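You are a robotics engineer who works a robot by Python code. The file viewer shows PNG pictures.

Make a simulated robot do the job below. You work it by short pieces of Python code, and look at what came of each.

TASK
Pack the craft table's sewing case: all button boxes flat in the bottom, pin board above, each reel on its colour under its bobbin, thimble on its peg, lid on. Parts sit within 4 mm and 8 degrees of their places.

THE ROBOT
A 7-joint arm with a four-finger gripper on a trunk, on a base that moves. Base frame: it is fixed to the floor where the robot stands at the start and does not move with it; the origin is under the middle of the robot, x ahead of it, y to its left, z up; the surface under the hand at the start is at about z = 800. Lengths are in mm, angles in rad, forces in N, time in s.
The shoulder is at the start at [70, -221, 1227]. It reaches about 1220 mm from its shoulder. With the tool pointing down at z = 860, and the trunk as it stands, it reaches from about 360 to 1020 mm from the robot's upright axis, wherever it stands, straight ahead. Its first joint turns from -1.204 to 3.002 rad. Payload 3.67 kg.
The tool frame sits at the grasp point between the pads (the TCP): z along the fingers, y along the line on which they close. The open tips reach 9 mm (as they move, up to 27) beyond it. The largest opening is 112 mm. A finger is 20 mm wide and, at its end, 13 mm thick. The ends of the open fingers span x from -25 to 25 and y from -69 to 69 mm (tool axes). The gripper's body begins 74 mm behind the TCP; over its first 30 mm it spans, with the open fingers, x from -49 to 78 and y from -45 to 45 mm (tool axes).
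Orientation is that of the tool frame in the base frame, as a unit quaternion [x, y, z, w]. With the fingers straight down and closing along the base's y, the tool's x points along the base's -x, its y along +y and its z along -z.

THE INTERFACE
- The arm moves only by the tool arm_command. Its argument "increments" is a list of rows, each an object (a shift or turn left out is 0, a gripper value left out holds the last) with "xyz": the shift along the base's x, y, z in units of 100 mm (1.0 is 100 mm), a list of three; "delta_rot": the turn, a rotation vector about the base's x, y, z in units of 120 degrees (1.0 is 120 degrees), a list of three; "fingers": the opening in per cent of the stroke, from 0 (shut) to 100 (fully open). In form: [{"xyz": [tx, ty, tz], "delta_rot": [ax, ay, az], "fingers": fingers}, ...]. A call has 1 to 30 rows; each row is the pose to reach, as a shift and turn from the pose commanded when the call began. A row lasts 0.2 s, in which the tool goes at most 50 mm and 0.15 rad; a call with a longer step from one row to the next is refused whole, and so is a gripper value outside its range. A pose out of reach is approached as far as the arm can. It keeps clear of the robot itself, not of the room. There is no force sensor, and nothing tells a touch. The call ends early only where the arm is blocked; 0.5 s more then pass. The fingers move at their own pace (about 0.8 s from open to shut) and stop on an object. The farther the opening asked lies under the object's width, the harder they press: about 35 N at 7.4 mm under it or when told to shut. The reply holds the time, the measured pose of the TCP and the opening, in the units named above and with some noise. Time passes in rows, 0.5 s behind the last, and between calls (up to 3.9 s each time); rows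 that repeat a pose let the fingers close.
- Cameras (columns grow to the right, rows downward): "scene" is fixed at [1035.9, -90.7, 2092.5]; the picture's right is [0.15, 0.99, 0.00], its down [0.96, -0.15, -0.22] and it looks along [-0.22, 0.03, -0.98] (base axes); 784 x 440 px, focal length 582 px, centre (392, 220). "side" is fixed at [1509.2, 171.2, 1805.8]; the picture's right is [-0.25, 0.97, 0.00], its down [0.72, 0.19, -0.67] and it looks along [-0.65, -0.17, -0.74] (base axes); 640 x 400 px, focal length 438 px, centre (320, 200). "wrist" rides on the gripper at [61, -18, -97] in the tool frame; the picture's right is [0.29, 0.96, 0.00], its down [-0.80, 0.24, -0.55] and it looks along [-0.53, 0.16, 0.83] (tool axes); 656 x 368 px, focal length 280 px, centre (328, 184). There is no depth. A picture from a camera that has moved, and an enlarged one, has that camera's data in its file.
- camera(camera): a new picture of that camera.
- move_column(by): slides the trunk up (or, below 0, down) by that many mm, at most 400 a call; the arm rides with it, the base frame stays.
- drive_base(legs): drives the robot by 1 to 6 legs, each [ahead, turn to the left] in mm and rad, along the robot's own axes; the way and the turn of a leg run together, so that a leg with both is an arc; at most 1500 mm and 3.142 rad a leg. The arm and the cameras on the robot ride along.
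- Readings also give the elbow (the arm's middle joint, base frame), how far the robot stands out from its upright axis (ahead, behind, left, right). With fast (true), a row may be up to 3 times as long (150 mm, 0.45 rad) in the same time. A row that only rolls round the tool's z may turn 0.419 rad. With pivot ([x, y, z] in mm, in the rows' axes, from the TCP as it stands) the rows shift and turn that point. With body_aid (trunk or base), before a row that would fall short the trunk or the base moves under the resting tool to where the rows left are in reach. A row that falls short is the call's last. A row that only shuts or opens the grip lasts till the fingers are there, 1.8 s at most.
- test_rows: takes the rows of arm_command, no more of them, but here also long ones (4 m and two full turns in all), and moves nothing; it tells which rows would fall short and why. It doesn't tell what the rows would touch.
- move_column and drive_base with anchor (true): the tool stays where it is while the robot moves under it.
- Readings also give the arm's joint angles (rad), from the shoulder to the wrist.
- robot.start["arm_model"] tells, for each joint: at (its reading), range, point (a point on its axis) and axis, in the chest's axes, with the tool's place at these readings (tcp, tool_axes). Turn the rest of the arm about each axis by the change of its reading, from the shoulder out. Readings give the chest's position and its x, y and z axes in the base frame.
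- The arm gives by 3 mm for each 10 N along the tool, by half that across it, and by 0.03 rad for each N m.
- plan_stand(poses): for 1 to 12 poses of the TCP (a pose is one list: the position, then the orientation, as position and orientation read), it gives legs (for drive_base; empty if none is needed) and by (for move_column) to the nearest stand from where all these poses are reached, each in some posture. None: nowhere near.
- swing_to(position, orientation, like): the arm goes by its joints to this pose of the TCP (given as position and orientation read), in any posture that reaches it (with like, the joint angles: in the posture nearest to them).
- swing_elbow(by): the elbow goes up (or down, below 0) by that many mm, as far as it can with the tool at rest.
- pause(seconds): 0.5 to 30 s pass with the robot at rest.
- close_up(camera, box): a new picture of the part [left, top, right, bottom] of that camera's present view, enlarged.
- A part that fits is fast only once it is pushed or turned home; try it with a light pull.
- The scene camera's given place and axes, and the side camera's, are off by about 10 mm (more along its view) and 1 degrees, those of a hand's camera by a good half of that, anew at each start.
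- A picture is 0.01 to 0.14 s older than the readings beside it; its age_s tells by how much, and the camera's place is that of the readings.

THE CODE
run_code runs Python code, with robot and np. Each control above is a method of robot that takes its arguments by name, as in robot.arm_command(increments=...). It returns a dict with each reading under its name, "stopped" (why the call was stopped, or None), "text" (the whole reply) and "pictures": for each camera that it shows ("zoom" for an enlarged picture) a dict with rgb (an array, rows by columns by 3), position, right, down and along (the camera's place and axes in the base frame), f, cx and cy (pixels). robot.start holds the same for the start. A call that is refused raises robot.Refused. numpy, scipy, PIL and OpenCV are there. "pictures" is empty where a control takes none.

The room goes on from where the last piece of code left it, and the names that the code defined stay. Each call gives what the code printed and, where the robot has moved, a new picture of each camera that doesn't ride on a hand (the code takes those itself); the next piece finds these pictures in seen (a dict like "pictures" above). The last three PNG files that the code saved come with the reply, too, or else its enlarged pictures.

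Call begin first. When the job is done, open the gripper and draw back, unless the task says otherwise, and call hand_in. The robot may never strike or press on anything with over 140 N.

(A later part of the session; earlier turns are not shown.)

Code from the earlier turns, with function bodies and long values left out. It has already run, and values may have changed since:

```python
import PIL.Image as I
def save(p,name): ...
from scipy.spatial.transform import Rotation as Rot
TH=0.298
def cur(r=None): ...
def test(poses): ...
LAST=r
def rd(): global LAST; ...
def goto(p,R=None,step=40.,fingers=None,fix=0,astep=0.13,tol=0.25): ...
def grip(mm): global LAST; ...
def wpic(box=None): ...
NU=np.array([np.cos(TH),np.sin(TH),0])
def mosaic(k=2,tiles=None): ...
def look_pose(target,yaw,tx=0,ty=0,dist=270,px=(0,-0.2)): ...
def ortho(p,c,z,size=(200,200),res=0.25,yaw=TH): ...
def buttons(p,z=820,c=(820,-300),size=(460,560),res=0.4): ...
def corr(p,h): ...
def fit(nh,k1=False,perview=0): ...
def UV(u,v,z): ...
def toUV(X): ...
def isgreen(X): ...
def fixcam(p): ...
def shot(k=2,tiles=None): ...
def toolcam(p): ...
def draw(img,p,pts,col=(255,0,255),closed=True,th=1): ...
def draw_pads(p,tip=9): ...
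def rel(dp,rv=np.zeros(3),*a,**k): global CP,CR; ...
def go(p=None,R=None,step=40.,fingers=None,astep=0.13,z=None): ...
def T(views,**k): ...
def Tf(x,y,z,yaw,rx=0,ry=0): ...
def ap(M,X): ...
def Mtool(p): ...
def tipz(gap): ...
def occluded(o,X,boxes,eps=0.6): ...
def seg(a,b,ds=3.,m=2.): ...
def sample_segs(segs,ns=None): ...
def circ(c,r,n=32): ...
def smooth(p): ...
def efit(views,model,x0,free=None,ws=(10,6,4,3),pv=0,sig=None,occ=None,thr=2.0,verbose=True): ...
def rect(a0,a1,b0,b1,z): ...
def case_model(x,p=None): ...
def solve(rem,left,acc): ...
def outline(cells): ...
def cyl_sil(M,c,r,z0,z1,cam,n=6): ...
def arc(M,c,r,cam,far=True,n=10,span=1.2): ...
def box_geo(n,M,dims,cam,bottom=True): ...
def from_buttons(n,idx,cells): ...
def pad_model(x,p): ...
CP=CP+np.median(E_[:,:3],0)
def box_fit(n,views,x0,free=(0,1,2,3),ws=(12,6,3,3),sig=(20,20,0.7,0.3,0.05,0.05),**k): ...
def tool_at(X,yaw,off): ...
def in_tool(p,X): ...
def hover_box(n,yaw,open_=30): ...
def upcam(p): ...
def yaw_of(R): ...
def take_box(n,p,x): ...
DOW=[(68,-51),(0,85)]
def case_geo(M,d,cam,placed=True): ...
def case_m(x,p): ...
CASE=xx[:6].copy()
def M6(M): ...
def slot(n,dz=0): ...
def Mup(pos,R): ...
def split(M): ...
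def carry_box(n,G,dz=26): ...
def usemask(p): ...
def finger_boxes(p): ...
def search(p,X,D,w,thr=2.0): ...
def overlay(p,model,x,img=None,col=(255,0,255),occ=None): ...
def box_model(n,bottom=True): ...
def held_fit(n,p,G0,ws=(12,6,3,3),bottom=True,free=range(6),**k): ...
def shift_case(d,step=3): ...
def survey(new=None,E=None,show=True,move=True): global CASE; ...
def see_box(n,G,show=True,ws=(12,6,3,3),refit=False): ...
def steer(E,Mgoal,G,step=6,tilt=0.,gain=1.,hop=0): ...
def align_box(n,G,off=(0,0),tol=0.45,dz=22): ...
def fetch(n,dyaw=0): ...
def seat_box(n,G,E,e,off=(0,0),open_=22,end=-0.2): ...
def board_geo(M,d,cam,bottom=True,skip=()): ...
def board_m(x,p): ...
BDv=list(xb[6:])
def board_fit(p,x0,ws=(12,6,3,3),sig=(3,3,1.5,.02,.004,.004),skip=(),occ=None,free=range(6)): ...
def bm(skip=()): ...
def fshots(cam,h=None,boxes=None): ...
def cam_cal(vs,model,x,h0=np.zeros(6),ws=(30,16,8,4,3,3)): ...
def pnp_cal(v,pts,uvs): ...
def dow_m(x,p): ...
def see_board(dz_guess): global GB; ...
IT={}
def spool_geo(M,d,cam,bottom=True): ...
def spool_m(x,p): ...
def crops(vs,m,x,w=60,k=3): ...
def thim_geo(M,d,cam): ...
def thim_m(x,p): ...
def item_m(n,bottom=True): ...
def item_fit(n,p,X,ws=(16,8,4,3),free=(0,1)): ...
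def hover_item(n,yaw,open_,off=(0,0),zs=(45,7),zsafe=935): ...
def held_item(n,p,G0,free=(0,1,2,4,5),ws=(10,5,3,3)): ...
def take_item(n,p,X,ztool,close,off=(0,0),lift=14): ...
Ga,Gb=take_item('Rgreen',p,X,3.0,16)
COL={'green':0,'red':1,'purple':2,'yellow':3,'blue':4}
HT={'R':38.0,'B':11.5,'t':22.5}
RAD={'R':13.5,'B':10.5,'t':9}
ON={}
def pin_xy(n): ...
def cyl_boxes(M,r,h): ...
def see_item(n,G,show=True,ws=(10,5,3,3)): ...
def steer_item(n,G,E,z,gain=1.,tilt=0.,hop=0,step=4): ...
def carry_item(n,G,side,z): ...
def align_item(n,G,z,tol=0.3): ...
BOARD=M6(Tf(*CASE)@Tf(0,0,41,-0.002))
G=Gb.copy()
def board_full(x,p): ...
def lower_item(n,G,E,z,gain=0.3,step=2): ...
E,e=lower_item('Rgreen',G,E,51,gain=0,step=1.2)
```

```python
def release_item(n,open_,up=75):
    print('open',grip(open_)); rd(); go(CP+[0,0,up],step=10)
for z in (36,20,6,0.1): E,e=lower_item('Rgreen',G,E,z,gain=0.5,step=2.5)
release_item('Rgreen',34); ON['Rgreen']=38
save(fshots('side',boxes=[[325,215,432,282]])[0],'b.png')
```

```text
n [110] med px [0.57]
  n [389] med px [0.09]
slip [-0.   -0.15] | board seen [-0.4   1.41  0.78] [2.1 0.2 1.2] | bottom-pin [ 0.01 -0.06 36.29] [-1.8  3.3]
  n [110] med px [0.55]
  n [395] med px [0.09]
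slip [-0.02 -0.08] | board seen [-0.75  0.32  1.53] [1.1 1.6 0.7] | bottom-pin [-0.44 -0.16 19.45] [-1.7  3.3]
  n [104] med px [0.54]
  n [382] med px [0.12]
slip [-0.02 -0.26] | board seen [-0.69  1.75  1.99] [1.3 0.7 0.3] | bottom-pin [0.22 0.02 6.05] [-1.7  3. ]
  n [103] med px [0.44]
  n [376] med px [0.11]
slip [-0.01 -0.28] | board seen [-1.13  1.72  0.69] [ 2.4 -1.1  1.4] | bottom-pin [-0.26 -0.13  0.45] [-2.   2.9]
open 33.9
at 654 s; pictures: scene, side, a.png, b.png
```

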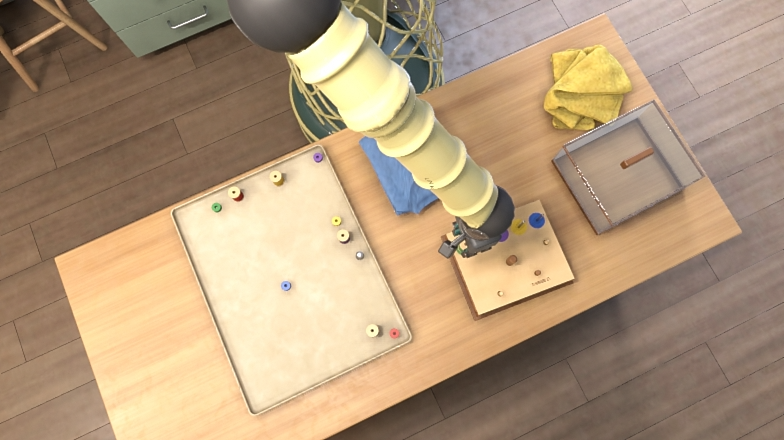

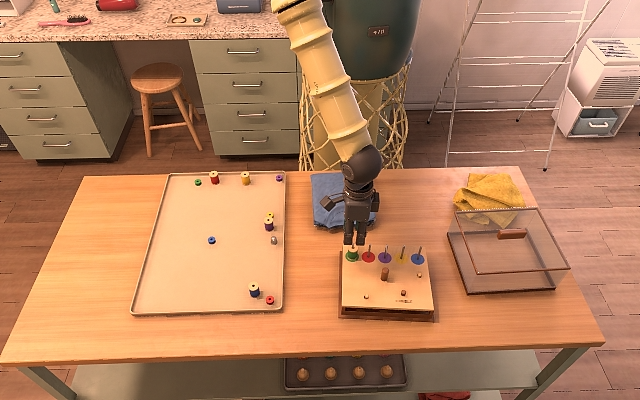

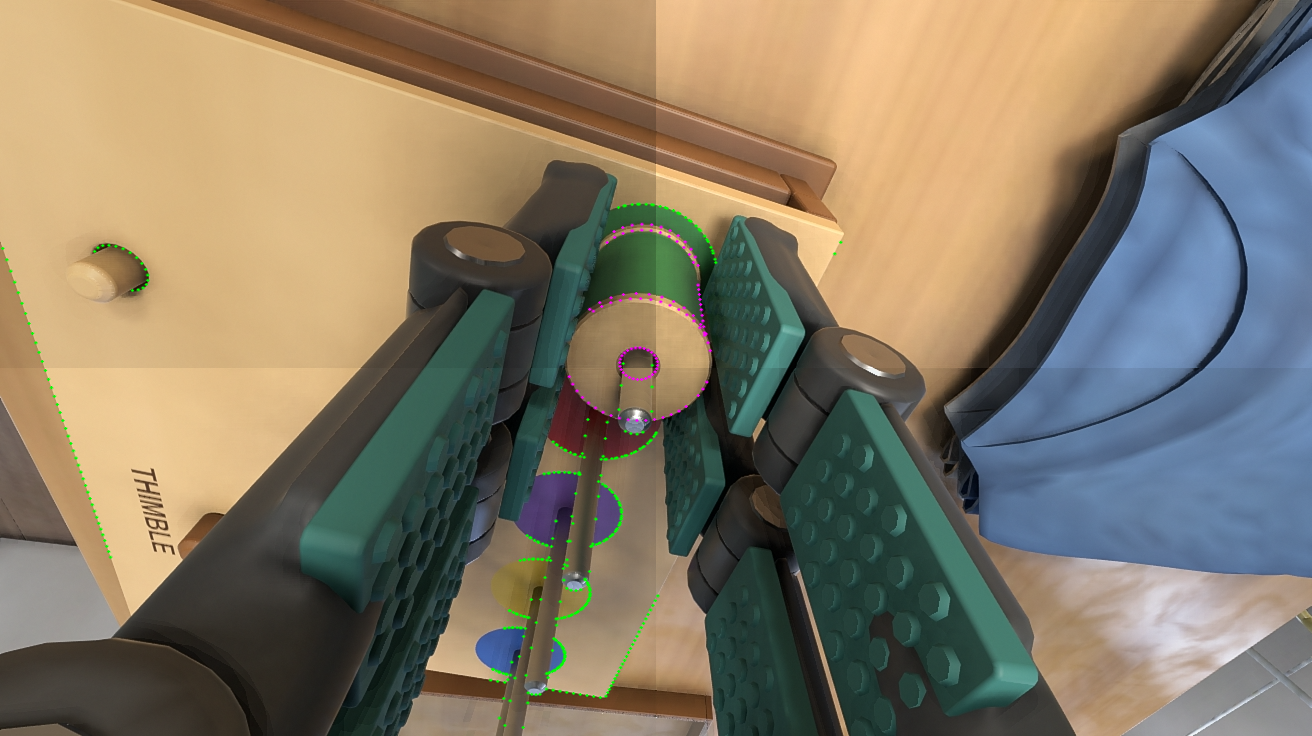

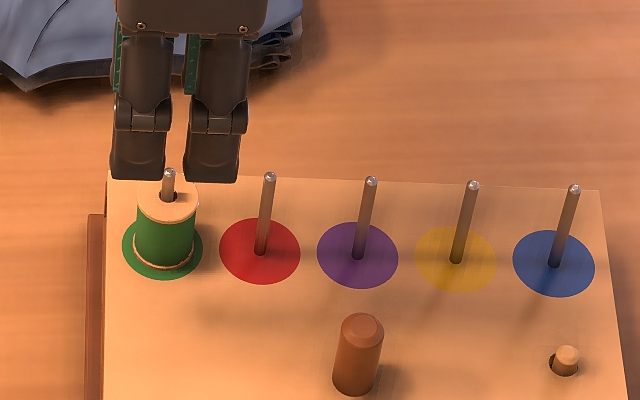

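```python
def fetch_reel(n,yaw,side):
    go(z=985); X=IT[n]; go([X[0],X[1],960],yaw)
    p,X=hover_item(n,yaw,38); Ga,Gb=take_item(n,p,X,3.0,16)
    assert 23.5<LAST['finger_gap']<26.5 and abs(Gb[2]+3)<2.5 and np.abs(Ga[4:]).max()<0.025
    go(z=940,step=20)
    if toUV(CP)[0]<560: go(CP+NU*90)
    carry_item(n,Gb,side,64); E,e=align_item(n,Gb,59,tol=0.4); return Gb,E,e
G,E,e=fetch_reel('Rred',TH,1)
```

```text
n [140] med px [0.3]
Rred moved [ 1.   -0.89  0.  ] in tool [-0.32 -1.27 69.85]
  n [140] med px [0.3]
Rred moved [-1.48 -0.12  0.  ] in tool [ 1.   -0.27 31.23]
gap 25.1
  n [103] med px [0.28]
free  [ 0.54 -0.2  -3.25] [-0.8 -0.9] 24.6
  n [102] med px [0.56]
fixed [ 0.1  -0.37 -2.51]
  n [106] med px [0.4]
  n [377] med px [0.11]
slip [ 0.03 -0.07] | board seen [-0.91  0.03  1.38] [-4.7 -0.  -1.2] | bottom-pin [-0.17 -0.72 62.6 ] [-1.9  2.4]
  n [106] med px [0.41]
  n [379] med px [0.11]
slip [ 0.03 -0.07] | board seen [-1.17  1.97  0.97] [-4.5  1.6  2.1] | bottom-pin [ 0.84 -0.23 58.95] [-1.8  2.4]
  n [106] med px [0.4]
  n [372] med px [0.11]
slip [ 0.03 -0.08] | board seen [-0.61 -0.53  0.66] [-5.4  0.1  0.8] | bottom-pin [-0.98 -0.04 57.61] [-1.7  2.4]
  n [107] med px [0.38]
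  n [377] med px [0.1]
slip [ 0.03 -0.11] | board seen [-0.84  0.8   1.34] [-4.4  0.1  2.1] | bottom-pin [ 0.76  0.18 59.83] [-1.7  2.6]
  n [106] med px [0.36]
  n [371] med px [0.1]
slip [ 0.03 -0.11] | board seen [-2.12  0.45  1.64] [-3.9  0.4  0.9] | bottom-pin [ 0.07 -0.17 59.07] [-1.9  2.3]
at 698 s; pictures: scene, side, b.png, a.png
```

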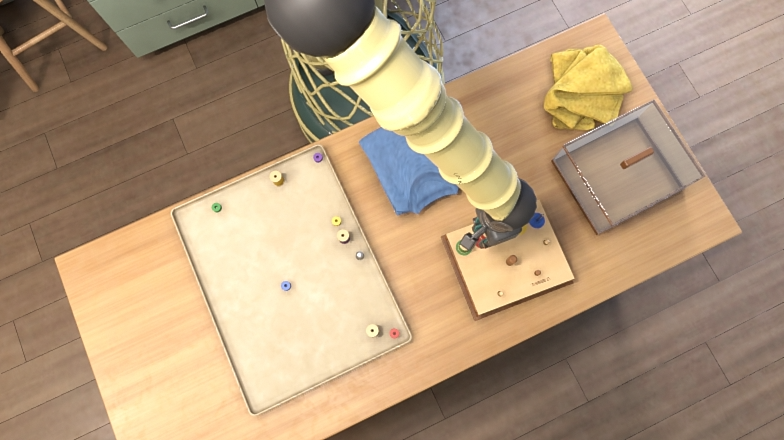

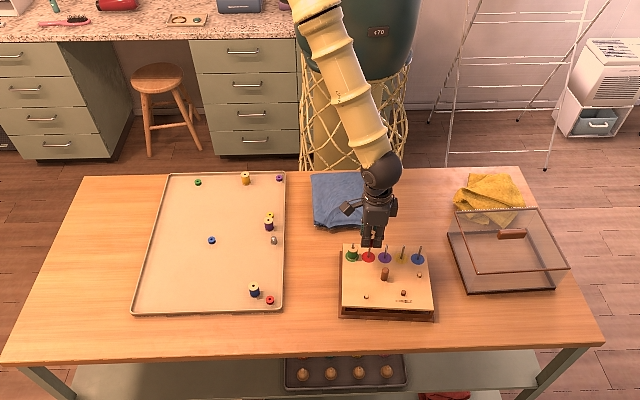

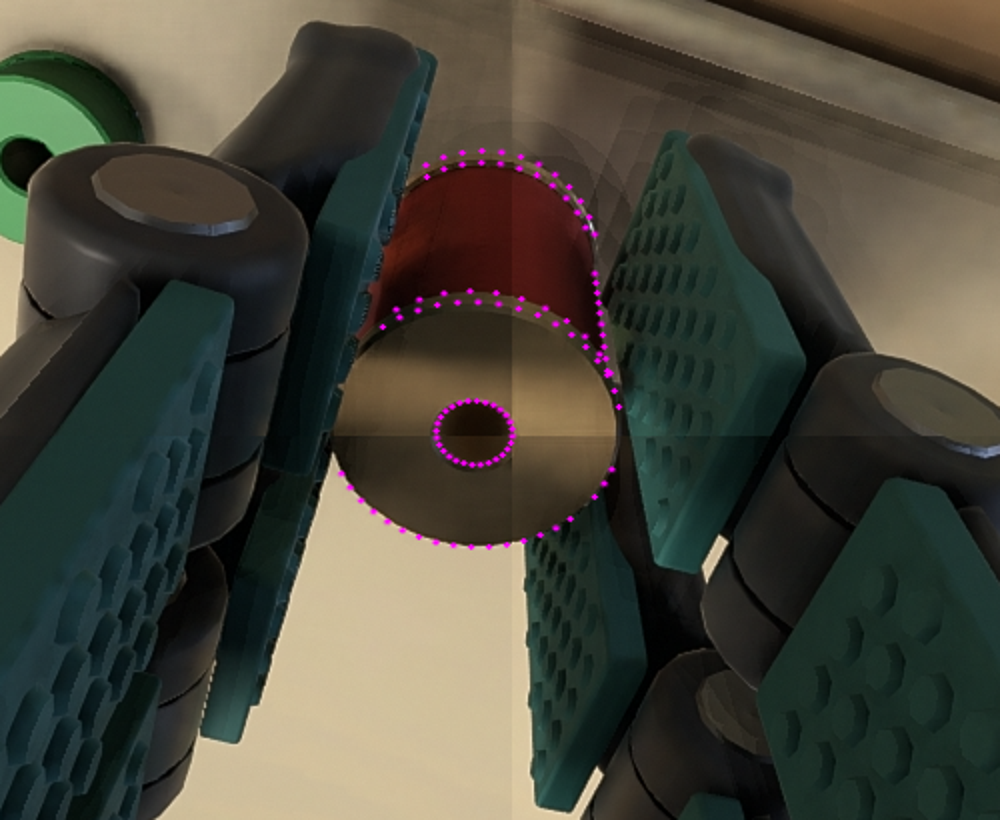

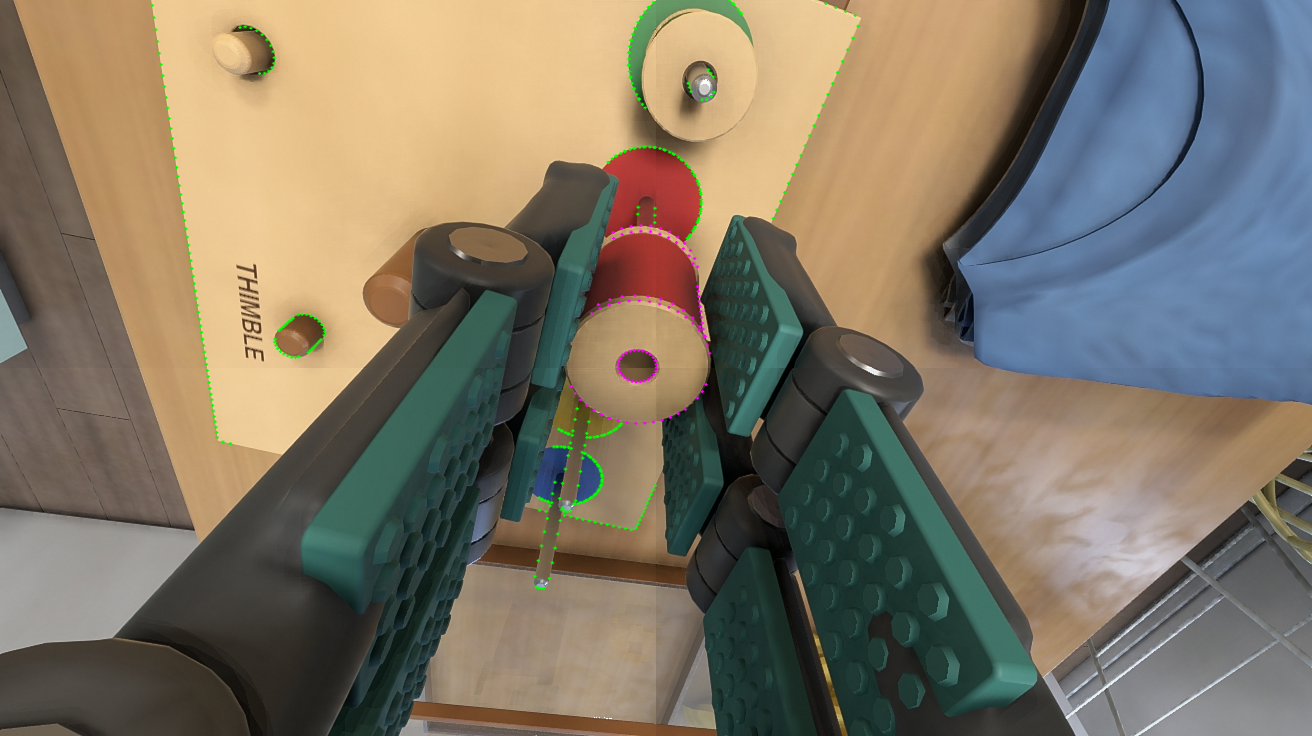

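```python
def seat_reel(n,G,E):
    E,e=lower_item(n,G,E,51,gain=0,step=1.2)
    for z in (36,20,6,0.1): E,e=lower_item(n,G,E,z,gain=0.4,step=2.5)
    release_item(n,34); ON[n]=38
    save(fshots('side',boxes=[[325,215,432,282]])[0],'b.png')
seat_reel('Rred',G,E)
```

```text
n [106] med px [0.35]
  n [375] med px [0.11]
slip [ 0.04 -0.13] | board seen [-2.25  0.41  0.67] [-4.8 -0.2 -1.1] | bottom-pin [-0.41 -0.57 52.09] [-1.8  2.2]
  n [107] med px [0.34]
  n [395] med px [0.12]
slip [ 0.05 -0.15] | board seen [-0.66  0.88  1.08] [-3.7  0.3  0.3] | bottom-pin [ 0.27  0.44 34.61] [-1.9  2.2]
  n [107] med px [0.25]
  n [405] med px [0.11]
slip [ 0.03 -0.14] | board seen [-0.66  0.53  0.79] [-4.9  0.3  0.2] | bottom-pin [ 0.52  0.1  20.3 ] [-1.9  2.2]
  n [101] med px [0.39]
  n [406] med px [0.16]
slip [ 0.05 -0.18] | board seen [-1.84  0.44  1.  ] [-5.8  1.5  1.9] | bottom-pin [-0.21 -0.87  5.58] [-2.3  2. ]
  n [100] med px [0.37]
  n [396] med px [0.17]
slip [ 0.06 -0.18] | board seen [-1.9  -0.51  0.71] [-5.5  1.2  1.7] | bottom-pin [-0.12 -0.08  0.36] [-1.8  1.5]
open 34.7
at 716 s; pictures: scene, side, a.png, b.png
```

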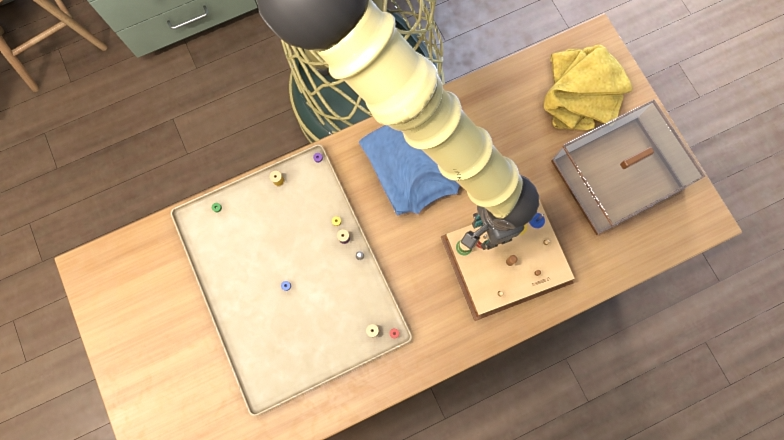

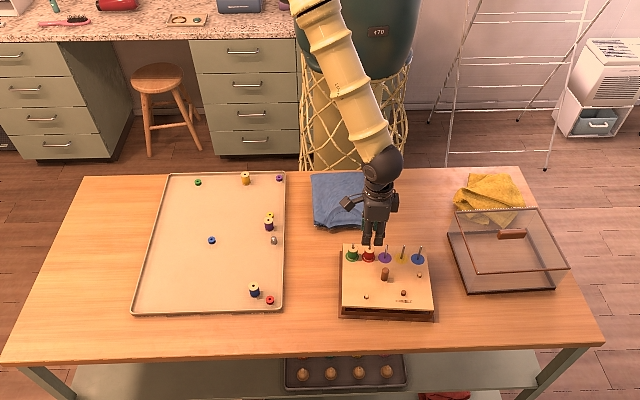

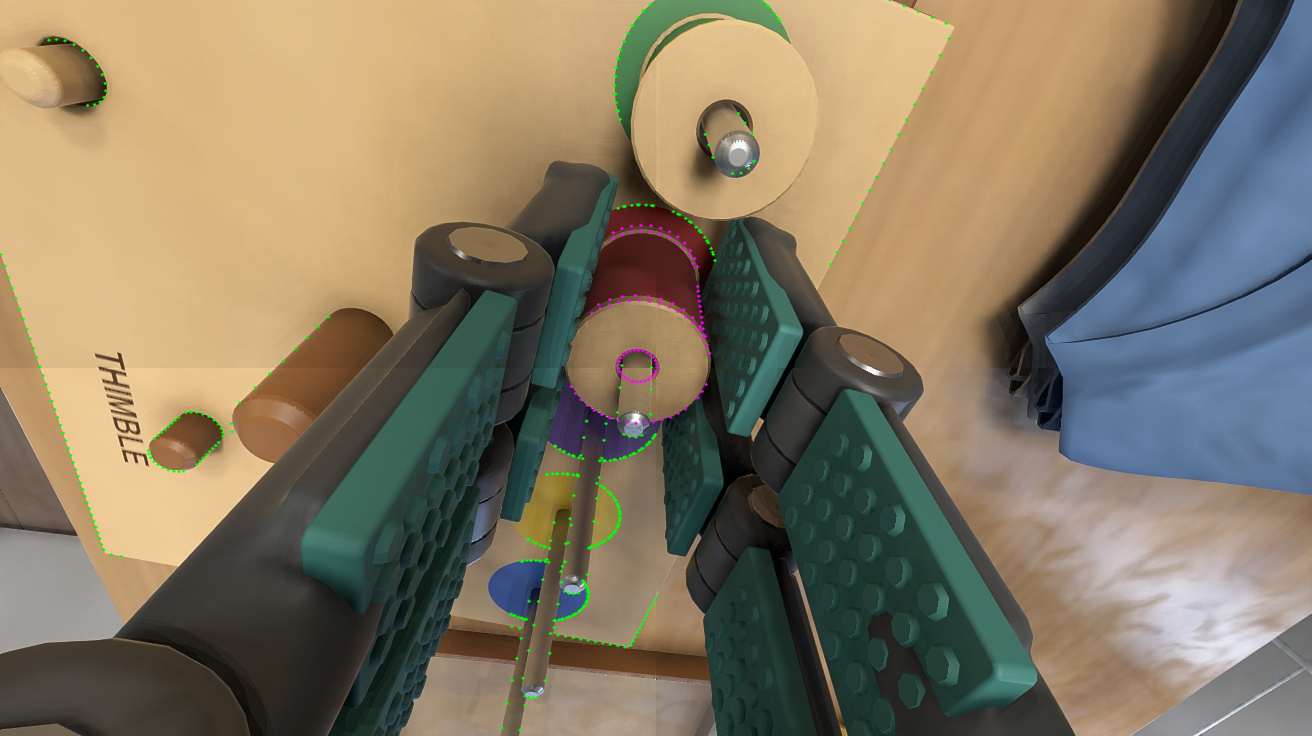

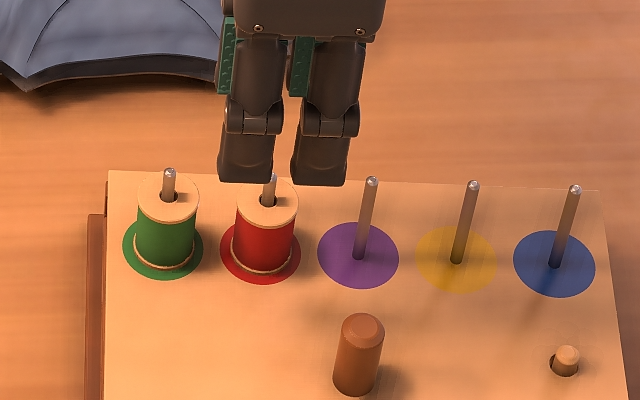

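```python
G,E,e=fetch_reel('Rpurple',TH,1)
```

```text
n [140] med px [0.34]
Rpurple moved [2.42 0.04 0.  ] in tool [-2.38  0.73 70.39]
  n [140] med px [0.36]
Rpurple moved [-0.01 -0.5   0.  ] in tool [-0.52  1.7  32.02]
gap 24.3
  n [106] med px [0.29]
free  [ 0.23 -0.32 -3.23] [ 5.2 -3.4] 24.3
  n [106] med px [0.33]
fixed [ 0.1  -0.34 -3.02]
  n [106] med px [0.33]
  n [307] med px [0.1]
slip [0.06 0.03] | board seen [0.28 1.11 1.16] [-6.9  1.5  0.7] | bottom-pin [-0.01 -1.6  62.37] [ 0.8 -1.3]
  n [106] med px [0.34]
  n [304] med px [0.1]
slip [0.06 0.03] | board seen [-0.17  1.05  1.6 ] [-3.8 -0.5  0.1] | bottom-pin [ 0.04 -0.22 58.87] [ 0.2 -1.3]
at 747 s; pictures: scene, side, b.png, a.png
```

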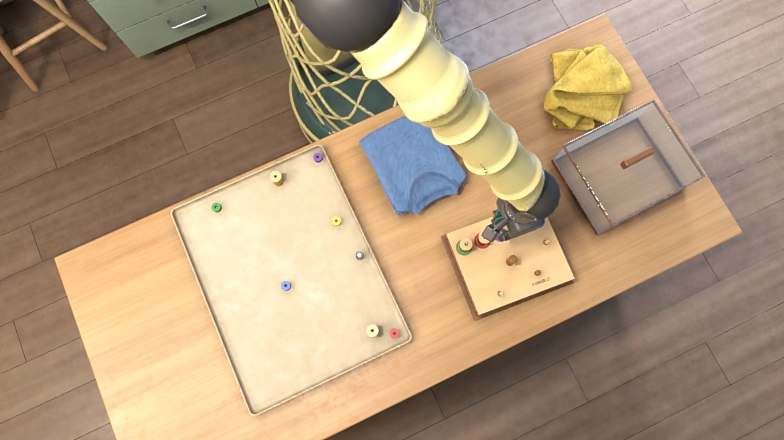

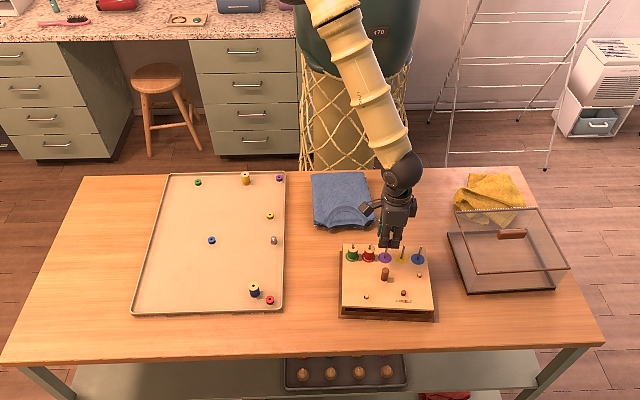

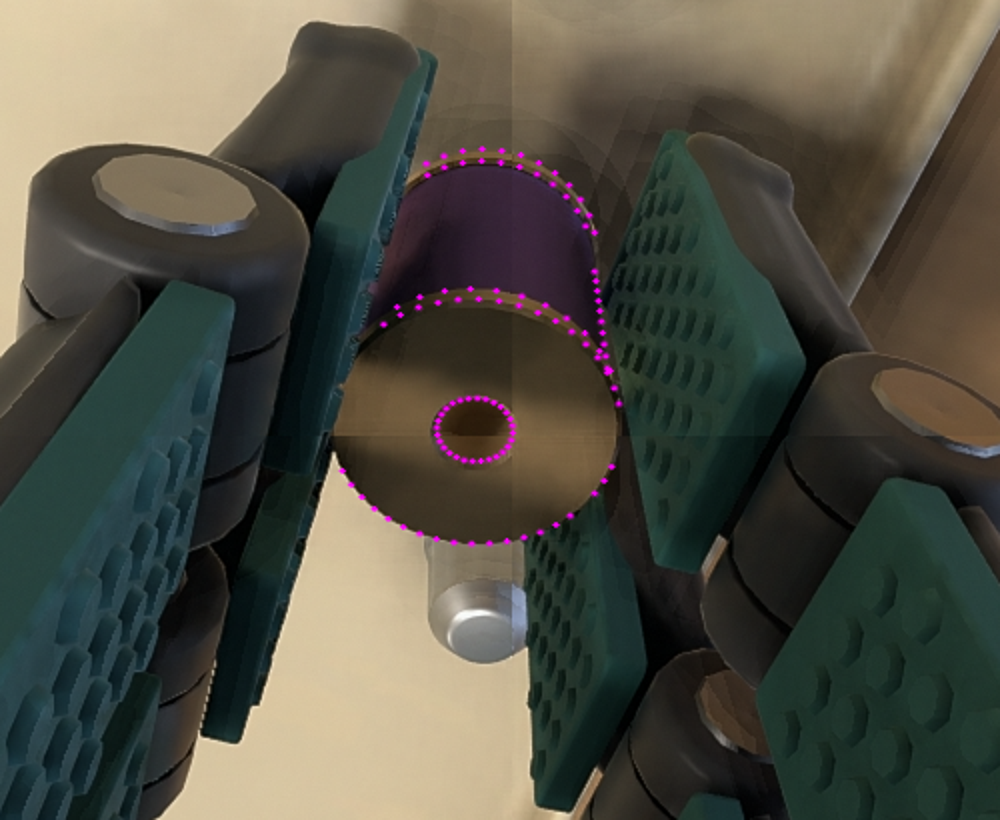

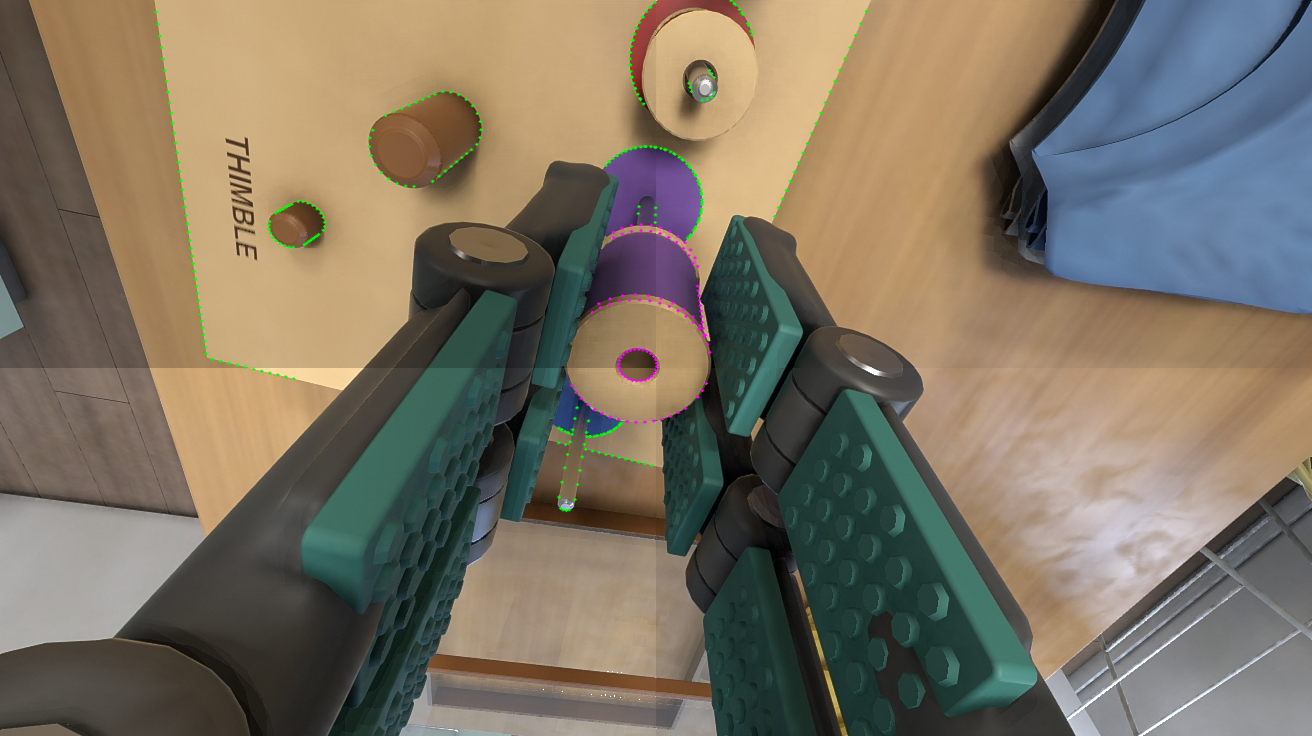

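```python
seat_reel('Rpurple',G,E)
G,E,e=fetch_reel('Ryellow',TH,1)
```

```text
n [107] med px [0.33]
  n [305] med px [0.09]
slip [0.06 0.02] | board seen [-0.61  1.2   0.78] [-3.3  1.2  0. ] | bottom-pin [-0.32 -0.07 50.91] [ 0.2 -1.2]
  n [107] med px [0.33]
  n [318] med px [0.12]
slip [0.07 0.01] | board seen [0.03 0.92 2.05] [-5.7  1.5  2.4] | bottom-pin [ 0.53 -0.32 35.8 ] [-0.  -1.1]
  n [107] med px [0.3]
  n [327] med px [0.15]
slip [0.05 0.04] | board seen [-1.5   1.36  0.36] [-5.3  2.1  1. ] | bottom-pin [-0.    0.45 19.95] [-0.1 -1.5]
  n [101] med px [0.48]
  n [331] med px [0.16]
slip [ 0.08 -0.01] | board seen [-1.53  1.44  0.11] [-5.7  1.   0.5] | bottom-pin [-0.5   0.11  5.9 ] [-0.6 -1.7]
  n [99] med px [0.41]
  n [329] med px [0.17]
slip [ 0.08 -0.05] | board seen [-2.76  1.8   0.31] [-4.   0.9  1.7] | bottom-pin [-0.1  -0.3   0.67] [-0.5 -1.9]
open 34.5
  n [140] med px [0.41]
Ryellow moved [1.41 0.23 0.  ] in tool [-1.62  0.2  69.61]
  n [139] med px [0.29]
Ryellow moved [-0.56  0.77  0.  ] in tool [-0.08  0.5  31.36]
gap 25.2
  n [112] med px [0.33]
free  [-0.29 -0.17 -4.14] [ 10.7 -11.1] 25.2
  n [111] med px [0.66]
fixed [ 0.1   0.06 -4.59]
  n [111] med px [0.82]
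  n [205] med px [0.1]
slip [-0.02 -0.37] | board seen [-1.06  0.64  1.44] [-4.  -0.4  2.1] | bottom-pin [-0.22 -1.4  62.15] [0.  0.5]
  n [111] med px [0.81]
  n [198] med px [0.08]
slip [-0.02 -0.4 ] | board seen [-1.31  0.46  0.32] [-6.6  1.2  1.9] | bottom-pin [ 0.14 -0.01 58.71] [0.1 0.4]
at 798 s; pictures: scene, side, b.png, a.png
```

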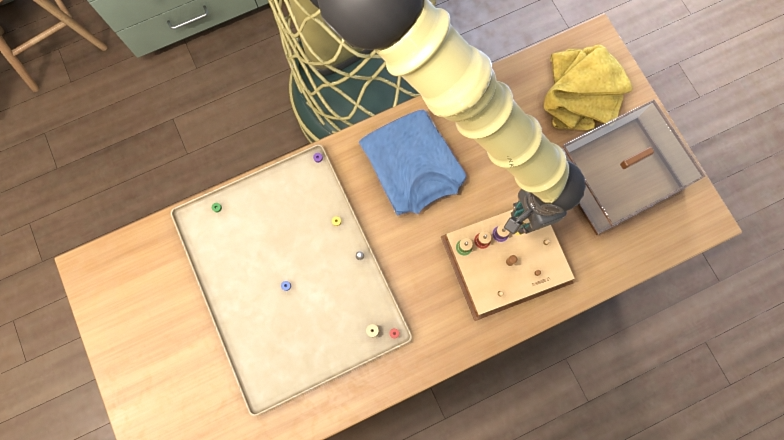

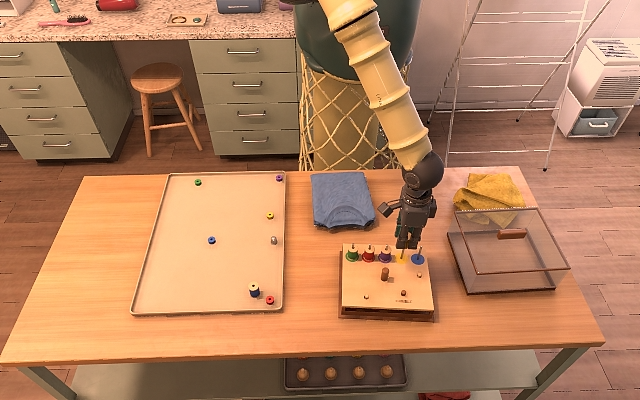

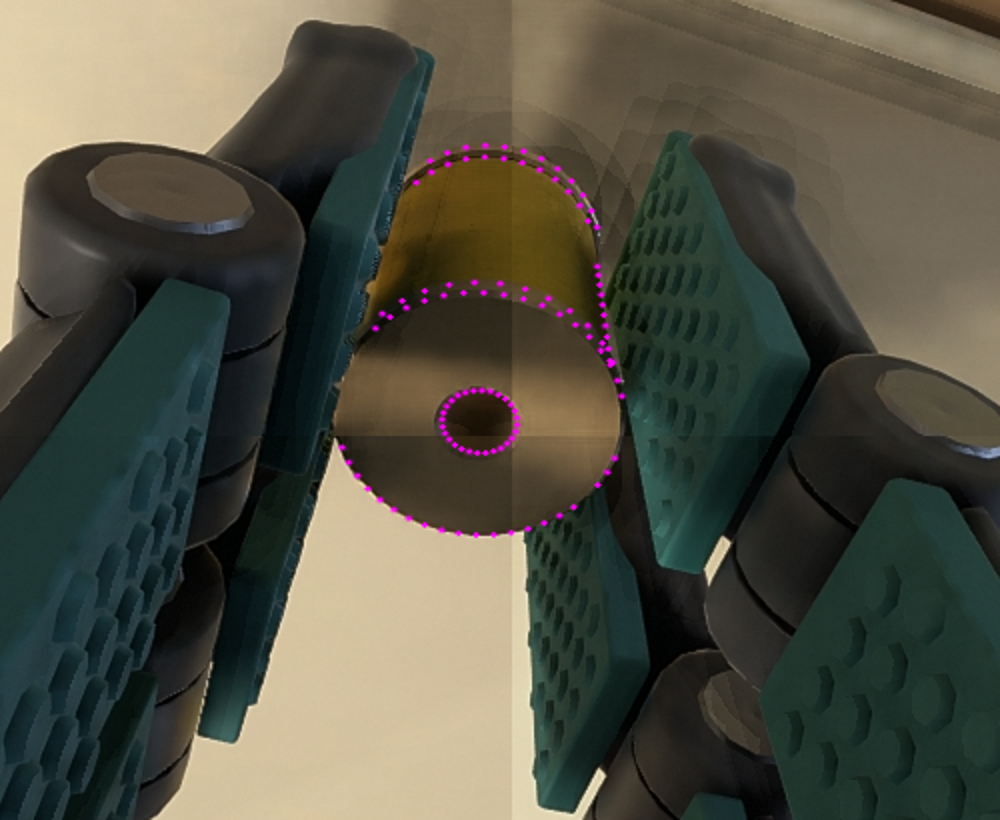

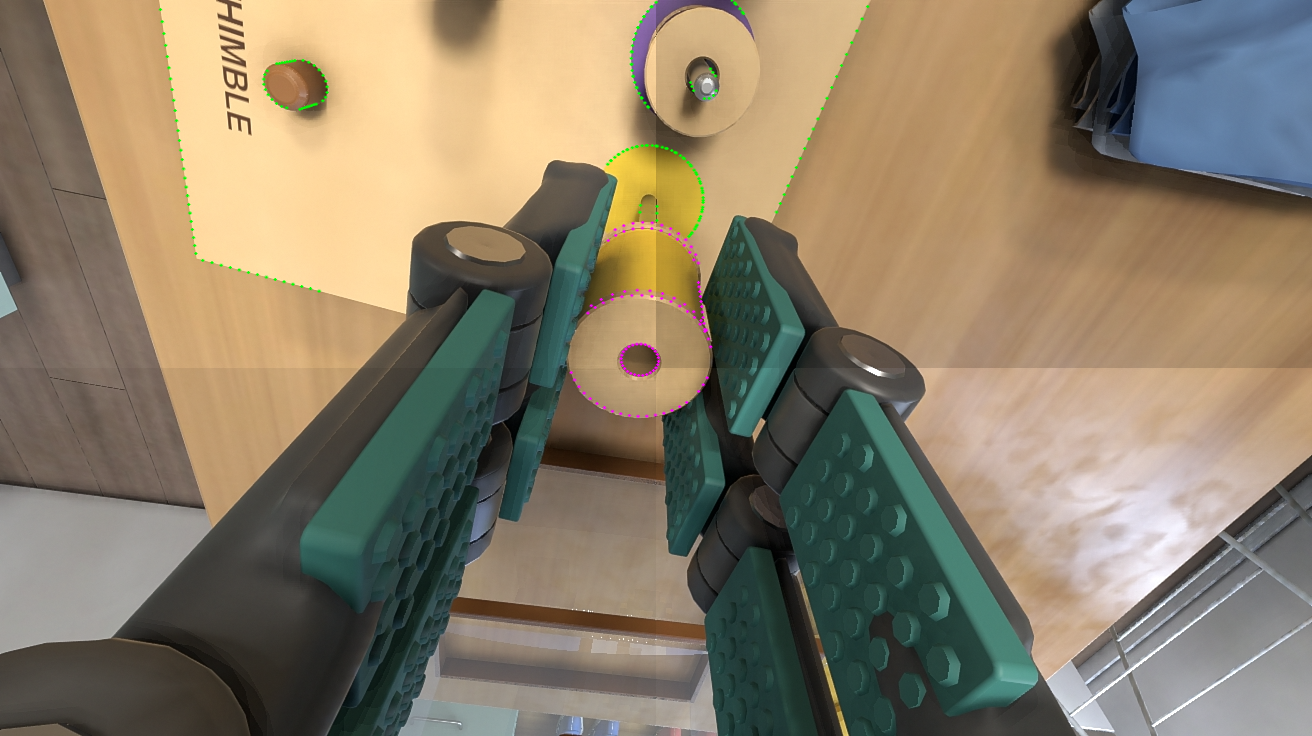

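```python
seat_reel('Ryellow',G,E)
G,E,e=fetch_reel('Rblue',TH+0.5,-1)
```

```text
n [111] med px [0.78]
  n [196] med px [0.11]
slip [-0.03 -0.37] | board seen [-0.41  1.16  0.28] [-6.8  1.3  1.8] | bottom-pin [-0.11 -0.27 51.43] [0.8 1.2]
  n [111] med px [0.9]
  n [193] med px [0.12]
slip [ 0.04 -0.17] | board seen [0.04 0.34 0.59] [-4.2  0.3  1.7] | bottom-pin [ 0.39 -0.05 36.72] [1.1 1.9]
  n [111] med px [0.8]
  n [214] med px [0.11]
slip [-0.05  0.1 ] | board seen [-0.65 -0.09  1.  ] [-3.4  2.   2.7] | bottom-pin [-0.78 -0.04 18.92] [-0.4  0.9]
  n [105] med px [0.91]
  n [222] med px [0.14]
slip [-0.01  0.22] | board seen [-1.11  0.49  1.15] [-3.5  2.3  0.4] | bottom-pin [-0.58  0.13  6.25] [-1.5  0.1]
  n [104] med px [0.95]
  n [220] med px [0.16]
slip [ 0.11 -0.26] | board seen [-1.42 -0.12  1.61] [-2.5  1.4  1.9] | bottom-pin [-0.8   0.14 -0.34] [-1.   0.1]
open 33.9
  n [140] med px [0.3]
Rblue moved [ 1.12 -2.01  0.  ] in tool [-1.82 -1.35 68.29]
  n [140] med px [0.54]
Rblue moved [-0.12 -0.32  0.  ] in tool [-1.53  0.46 29.21]
gap 24.8
  n [107] med px [0.32]
free  [ 0.44 -0.17 -5.73] [ -1.7 -10.4] 24.8
  n [107] med px [0.62]
fixed [ 0.1  -0.32 -5.12]
  n [106] med px [0.32]
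  n [145] med px [0.1]
slip [0.04 0.03] | board seen [-0.77 -0.66  1.16] [-5.3  1.2  0.1] | bottom-pin [-0.45 -0.43 61.85] [0.2 1.4]
  n [105] med px [0.31]
  n [142] med px [0.11]
slip [0.02 0.04] | board seen [-1.25 -0.92  1.53] [-5.3  0.4  0.5] | bottom-pin [ 0.48 -0.34 59.25] [0.2 1.5]
  n [105] med px [0.3]
  n [141] med px [0.1]
slip [0.02 0.02] | board seen [-1.18 -0.93  1.44] [-5.2  0.4  0.4] | bottom-pin [-0.05 -0.1  59.04] [0.3 1.6]
at 850 s; pictures: scene, side, b.png, a.png
```

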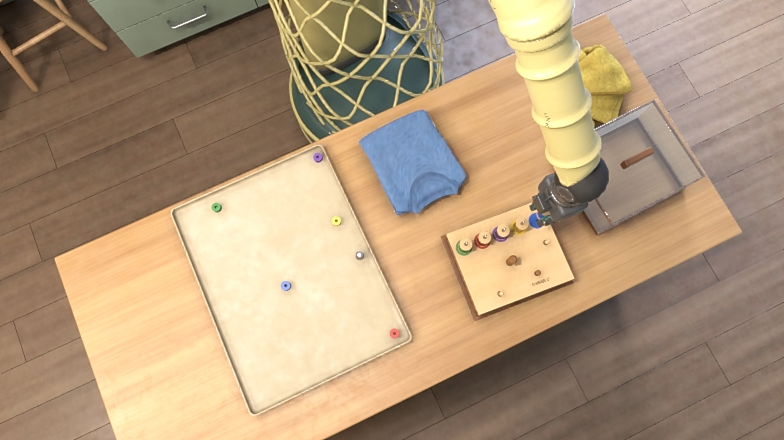

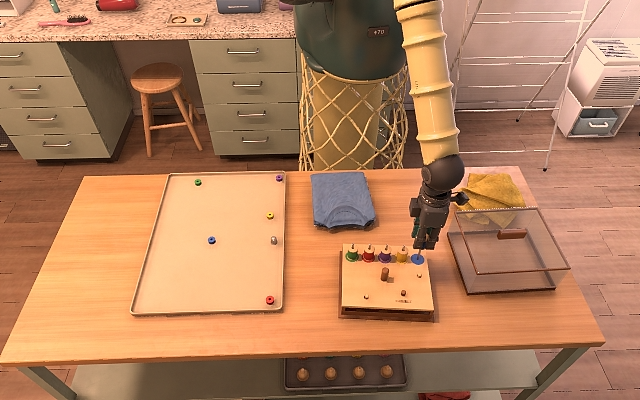

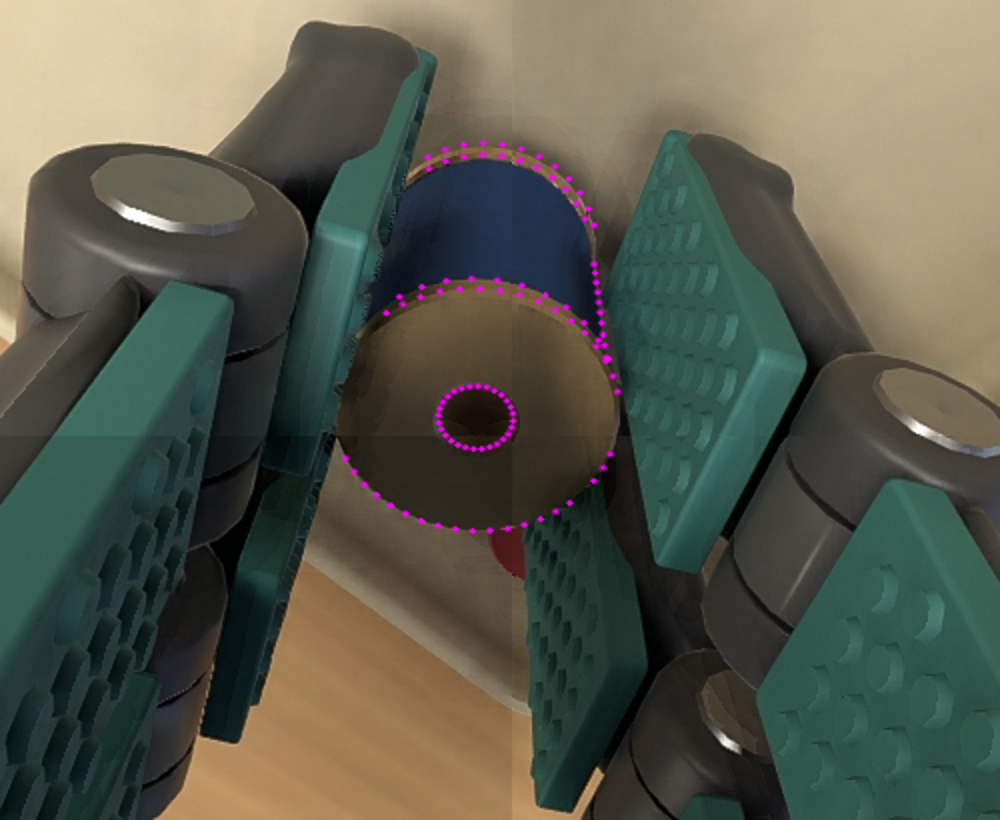

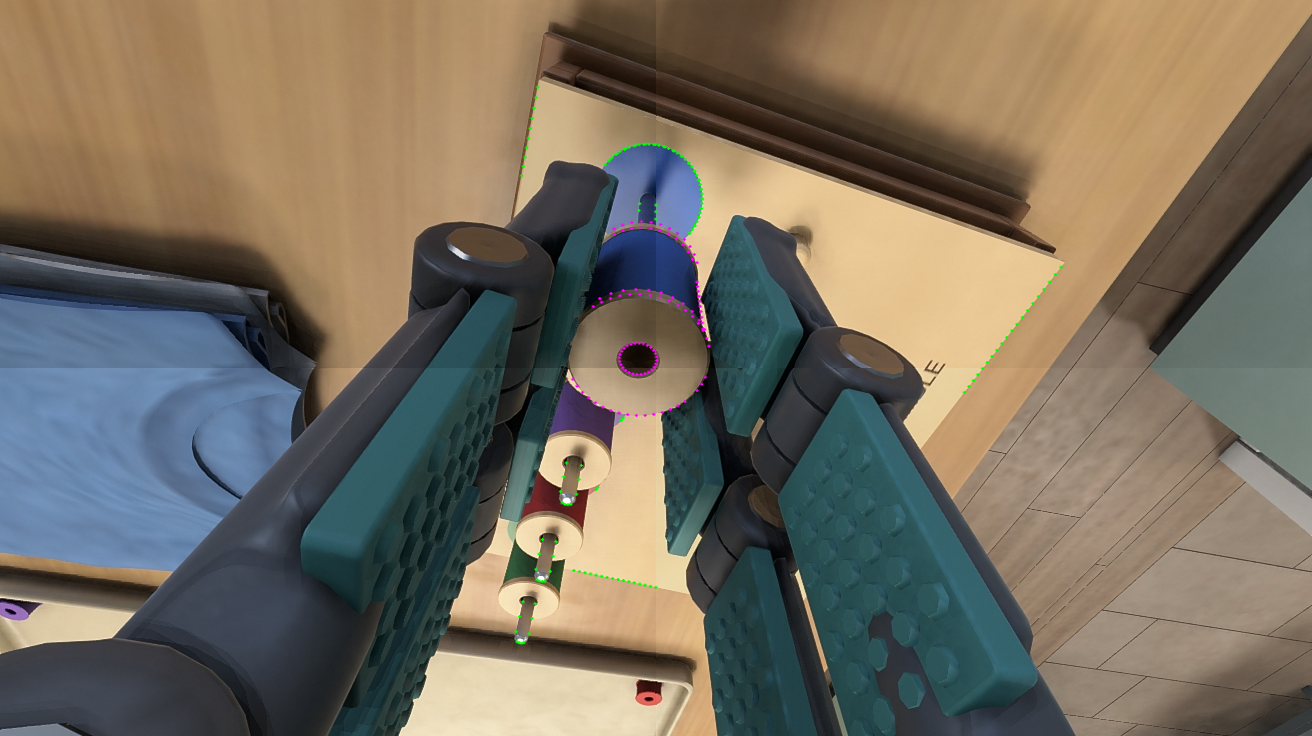

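```python
seat_reel('Rblue',G,E)
go(z=985); X=IT['Bblue']; go([X[0],X[1],960],TH)
p,X=hover_item('Bblue',TH,30,zs=(45,5))
print(LAST['position'],p['tcp'],CP)
x,_,_=efit([p],item_m('Bblue'),np.r_[X,0,0,0],(0,1,2),ws=(4,3,3)); print(x[:3]-X,in_tool(p,x[:3]))
```

```text
n [104] med px [0.26]
  n [148] med px [0.12]
slip [0.03 0.01] | board seen [-1.02 -0.34  0.98] [-4.9 -0.3  0.6] | bottom-pin [-0.17 -0.06 50.96] [0.5 2.2]
  n [105] med px [0.3]
  n [137] med px [0.09]
slip [ 0.03 -0.  ] | board seen [-0.37 -0.57  0.43] [-4.9  1.2  0.5] | bottom-pin [-0.04  0.28 35.81] [0.9 2.2]
  n [106] med px [0.33]
  n [120] med px [0.08]
slip [ 0.04 -0.03] | board seen [-0.59 -0.14  1.08] [-4.   0.9 -0.3] | bottom-pin [-0.4  -0.15 20.06] [1.1 2.3]
  n [101] med px [0.58]
  n [116] med px [0.07]
slip [-0.   -0.02] | board seen [ 0.08 -0.77  0.7 ] [-2.8 -0.4  0.7] | bottom-pin [ 0.18 -0.41  5.52] [0.7 2. ]
  n [100] med px [0.59]
  n [114] med px [0.08]
slip [ 0.05 -0.1 ] | board seen [ 0.33 -1.11  0.81] [-2.   0.3  1. ] | bottom-pin [0.19 0.73 0.58] [0.8 2.2]
open 34.2
  n [92] med px [0.26]
Bblue moved [-0.81 -1.21  0.  ] in tool [-0.06  1.01 69.21]
  n [92] med px [0.34]
Bblue moved [-0.64  0.01  0.  ] in tool [-0.29  1.2  29.52]
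[847.2, -314.9, 843.8] [ 845.76 -315.96  844.33] [ 846.24 -314.77  845.81]
  n [92] med px [0.45]
[ 0.39  0.24 -1.07] [-0.74  1.32 30.59]
at 879 s; pictures: scene, side, b.png, a.png
```

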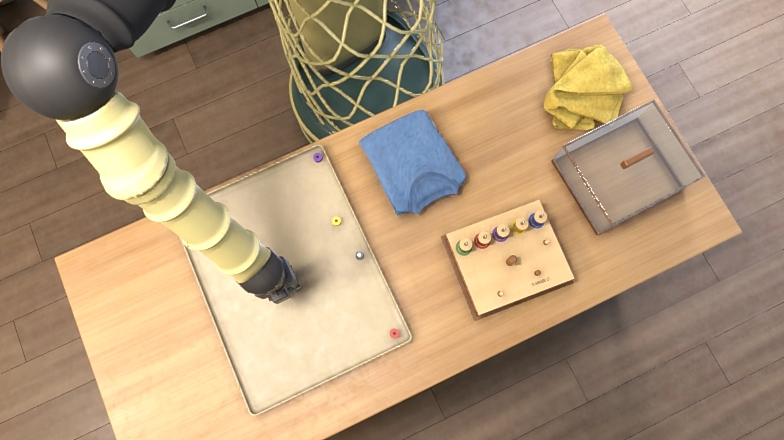

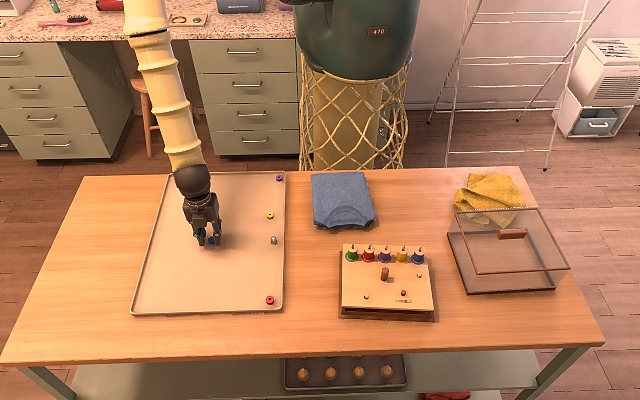

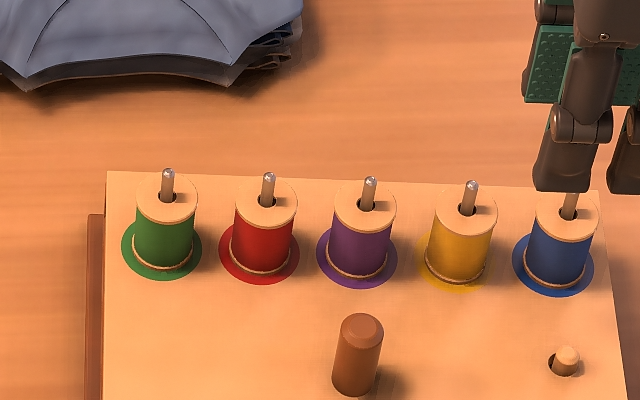

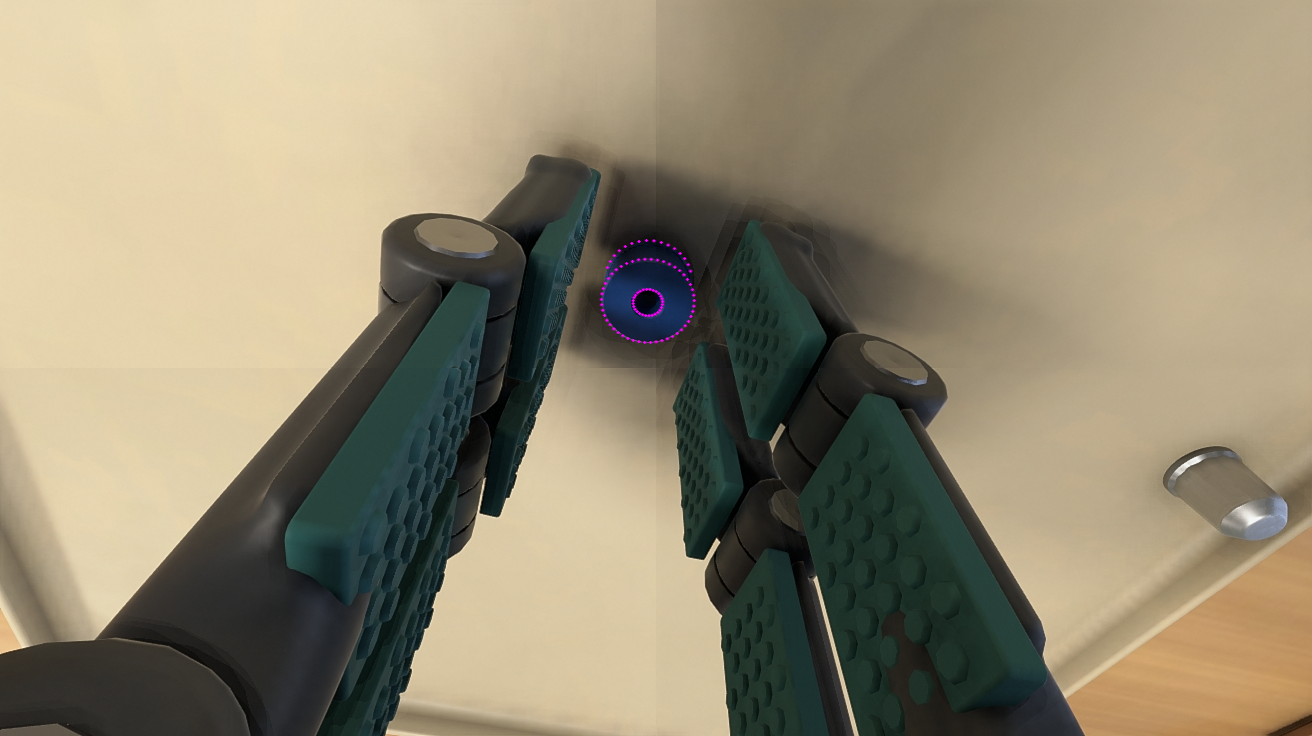

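```python
Ga,Gb=take_item('Bblue',p,0.3*X+0.7*x[:3],17.2,10)
```

```text
gap 18.1
  n [65] med px [0.22]
free  [  0.29  -0.26 -17.69] [ -1.1 -12. ] 18.1
  n [65] med px [0.32]
fixed [  0.1   -0.33 -17.37]
at 884 s; pictures: scene, side, b.png
```

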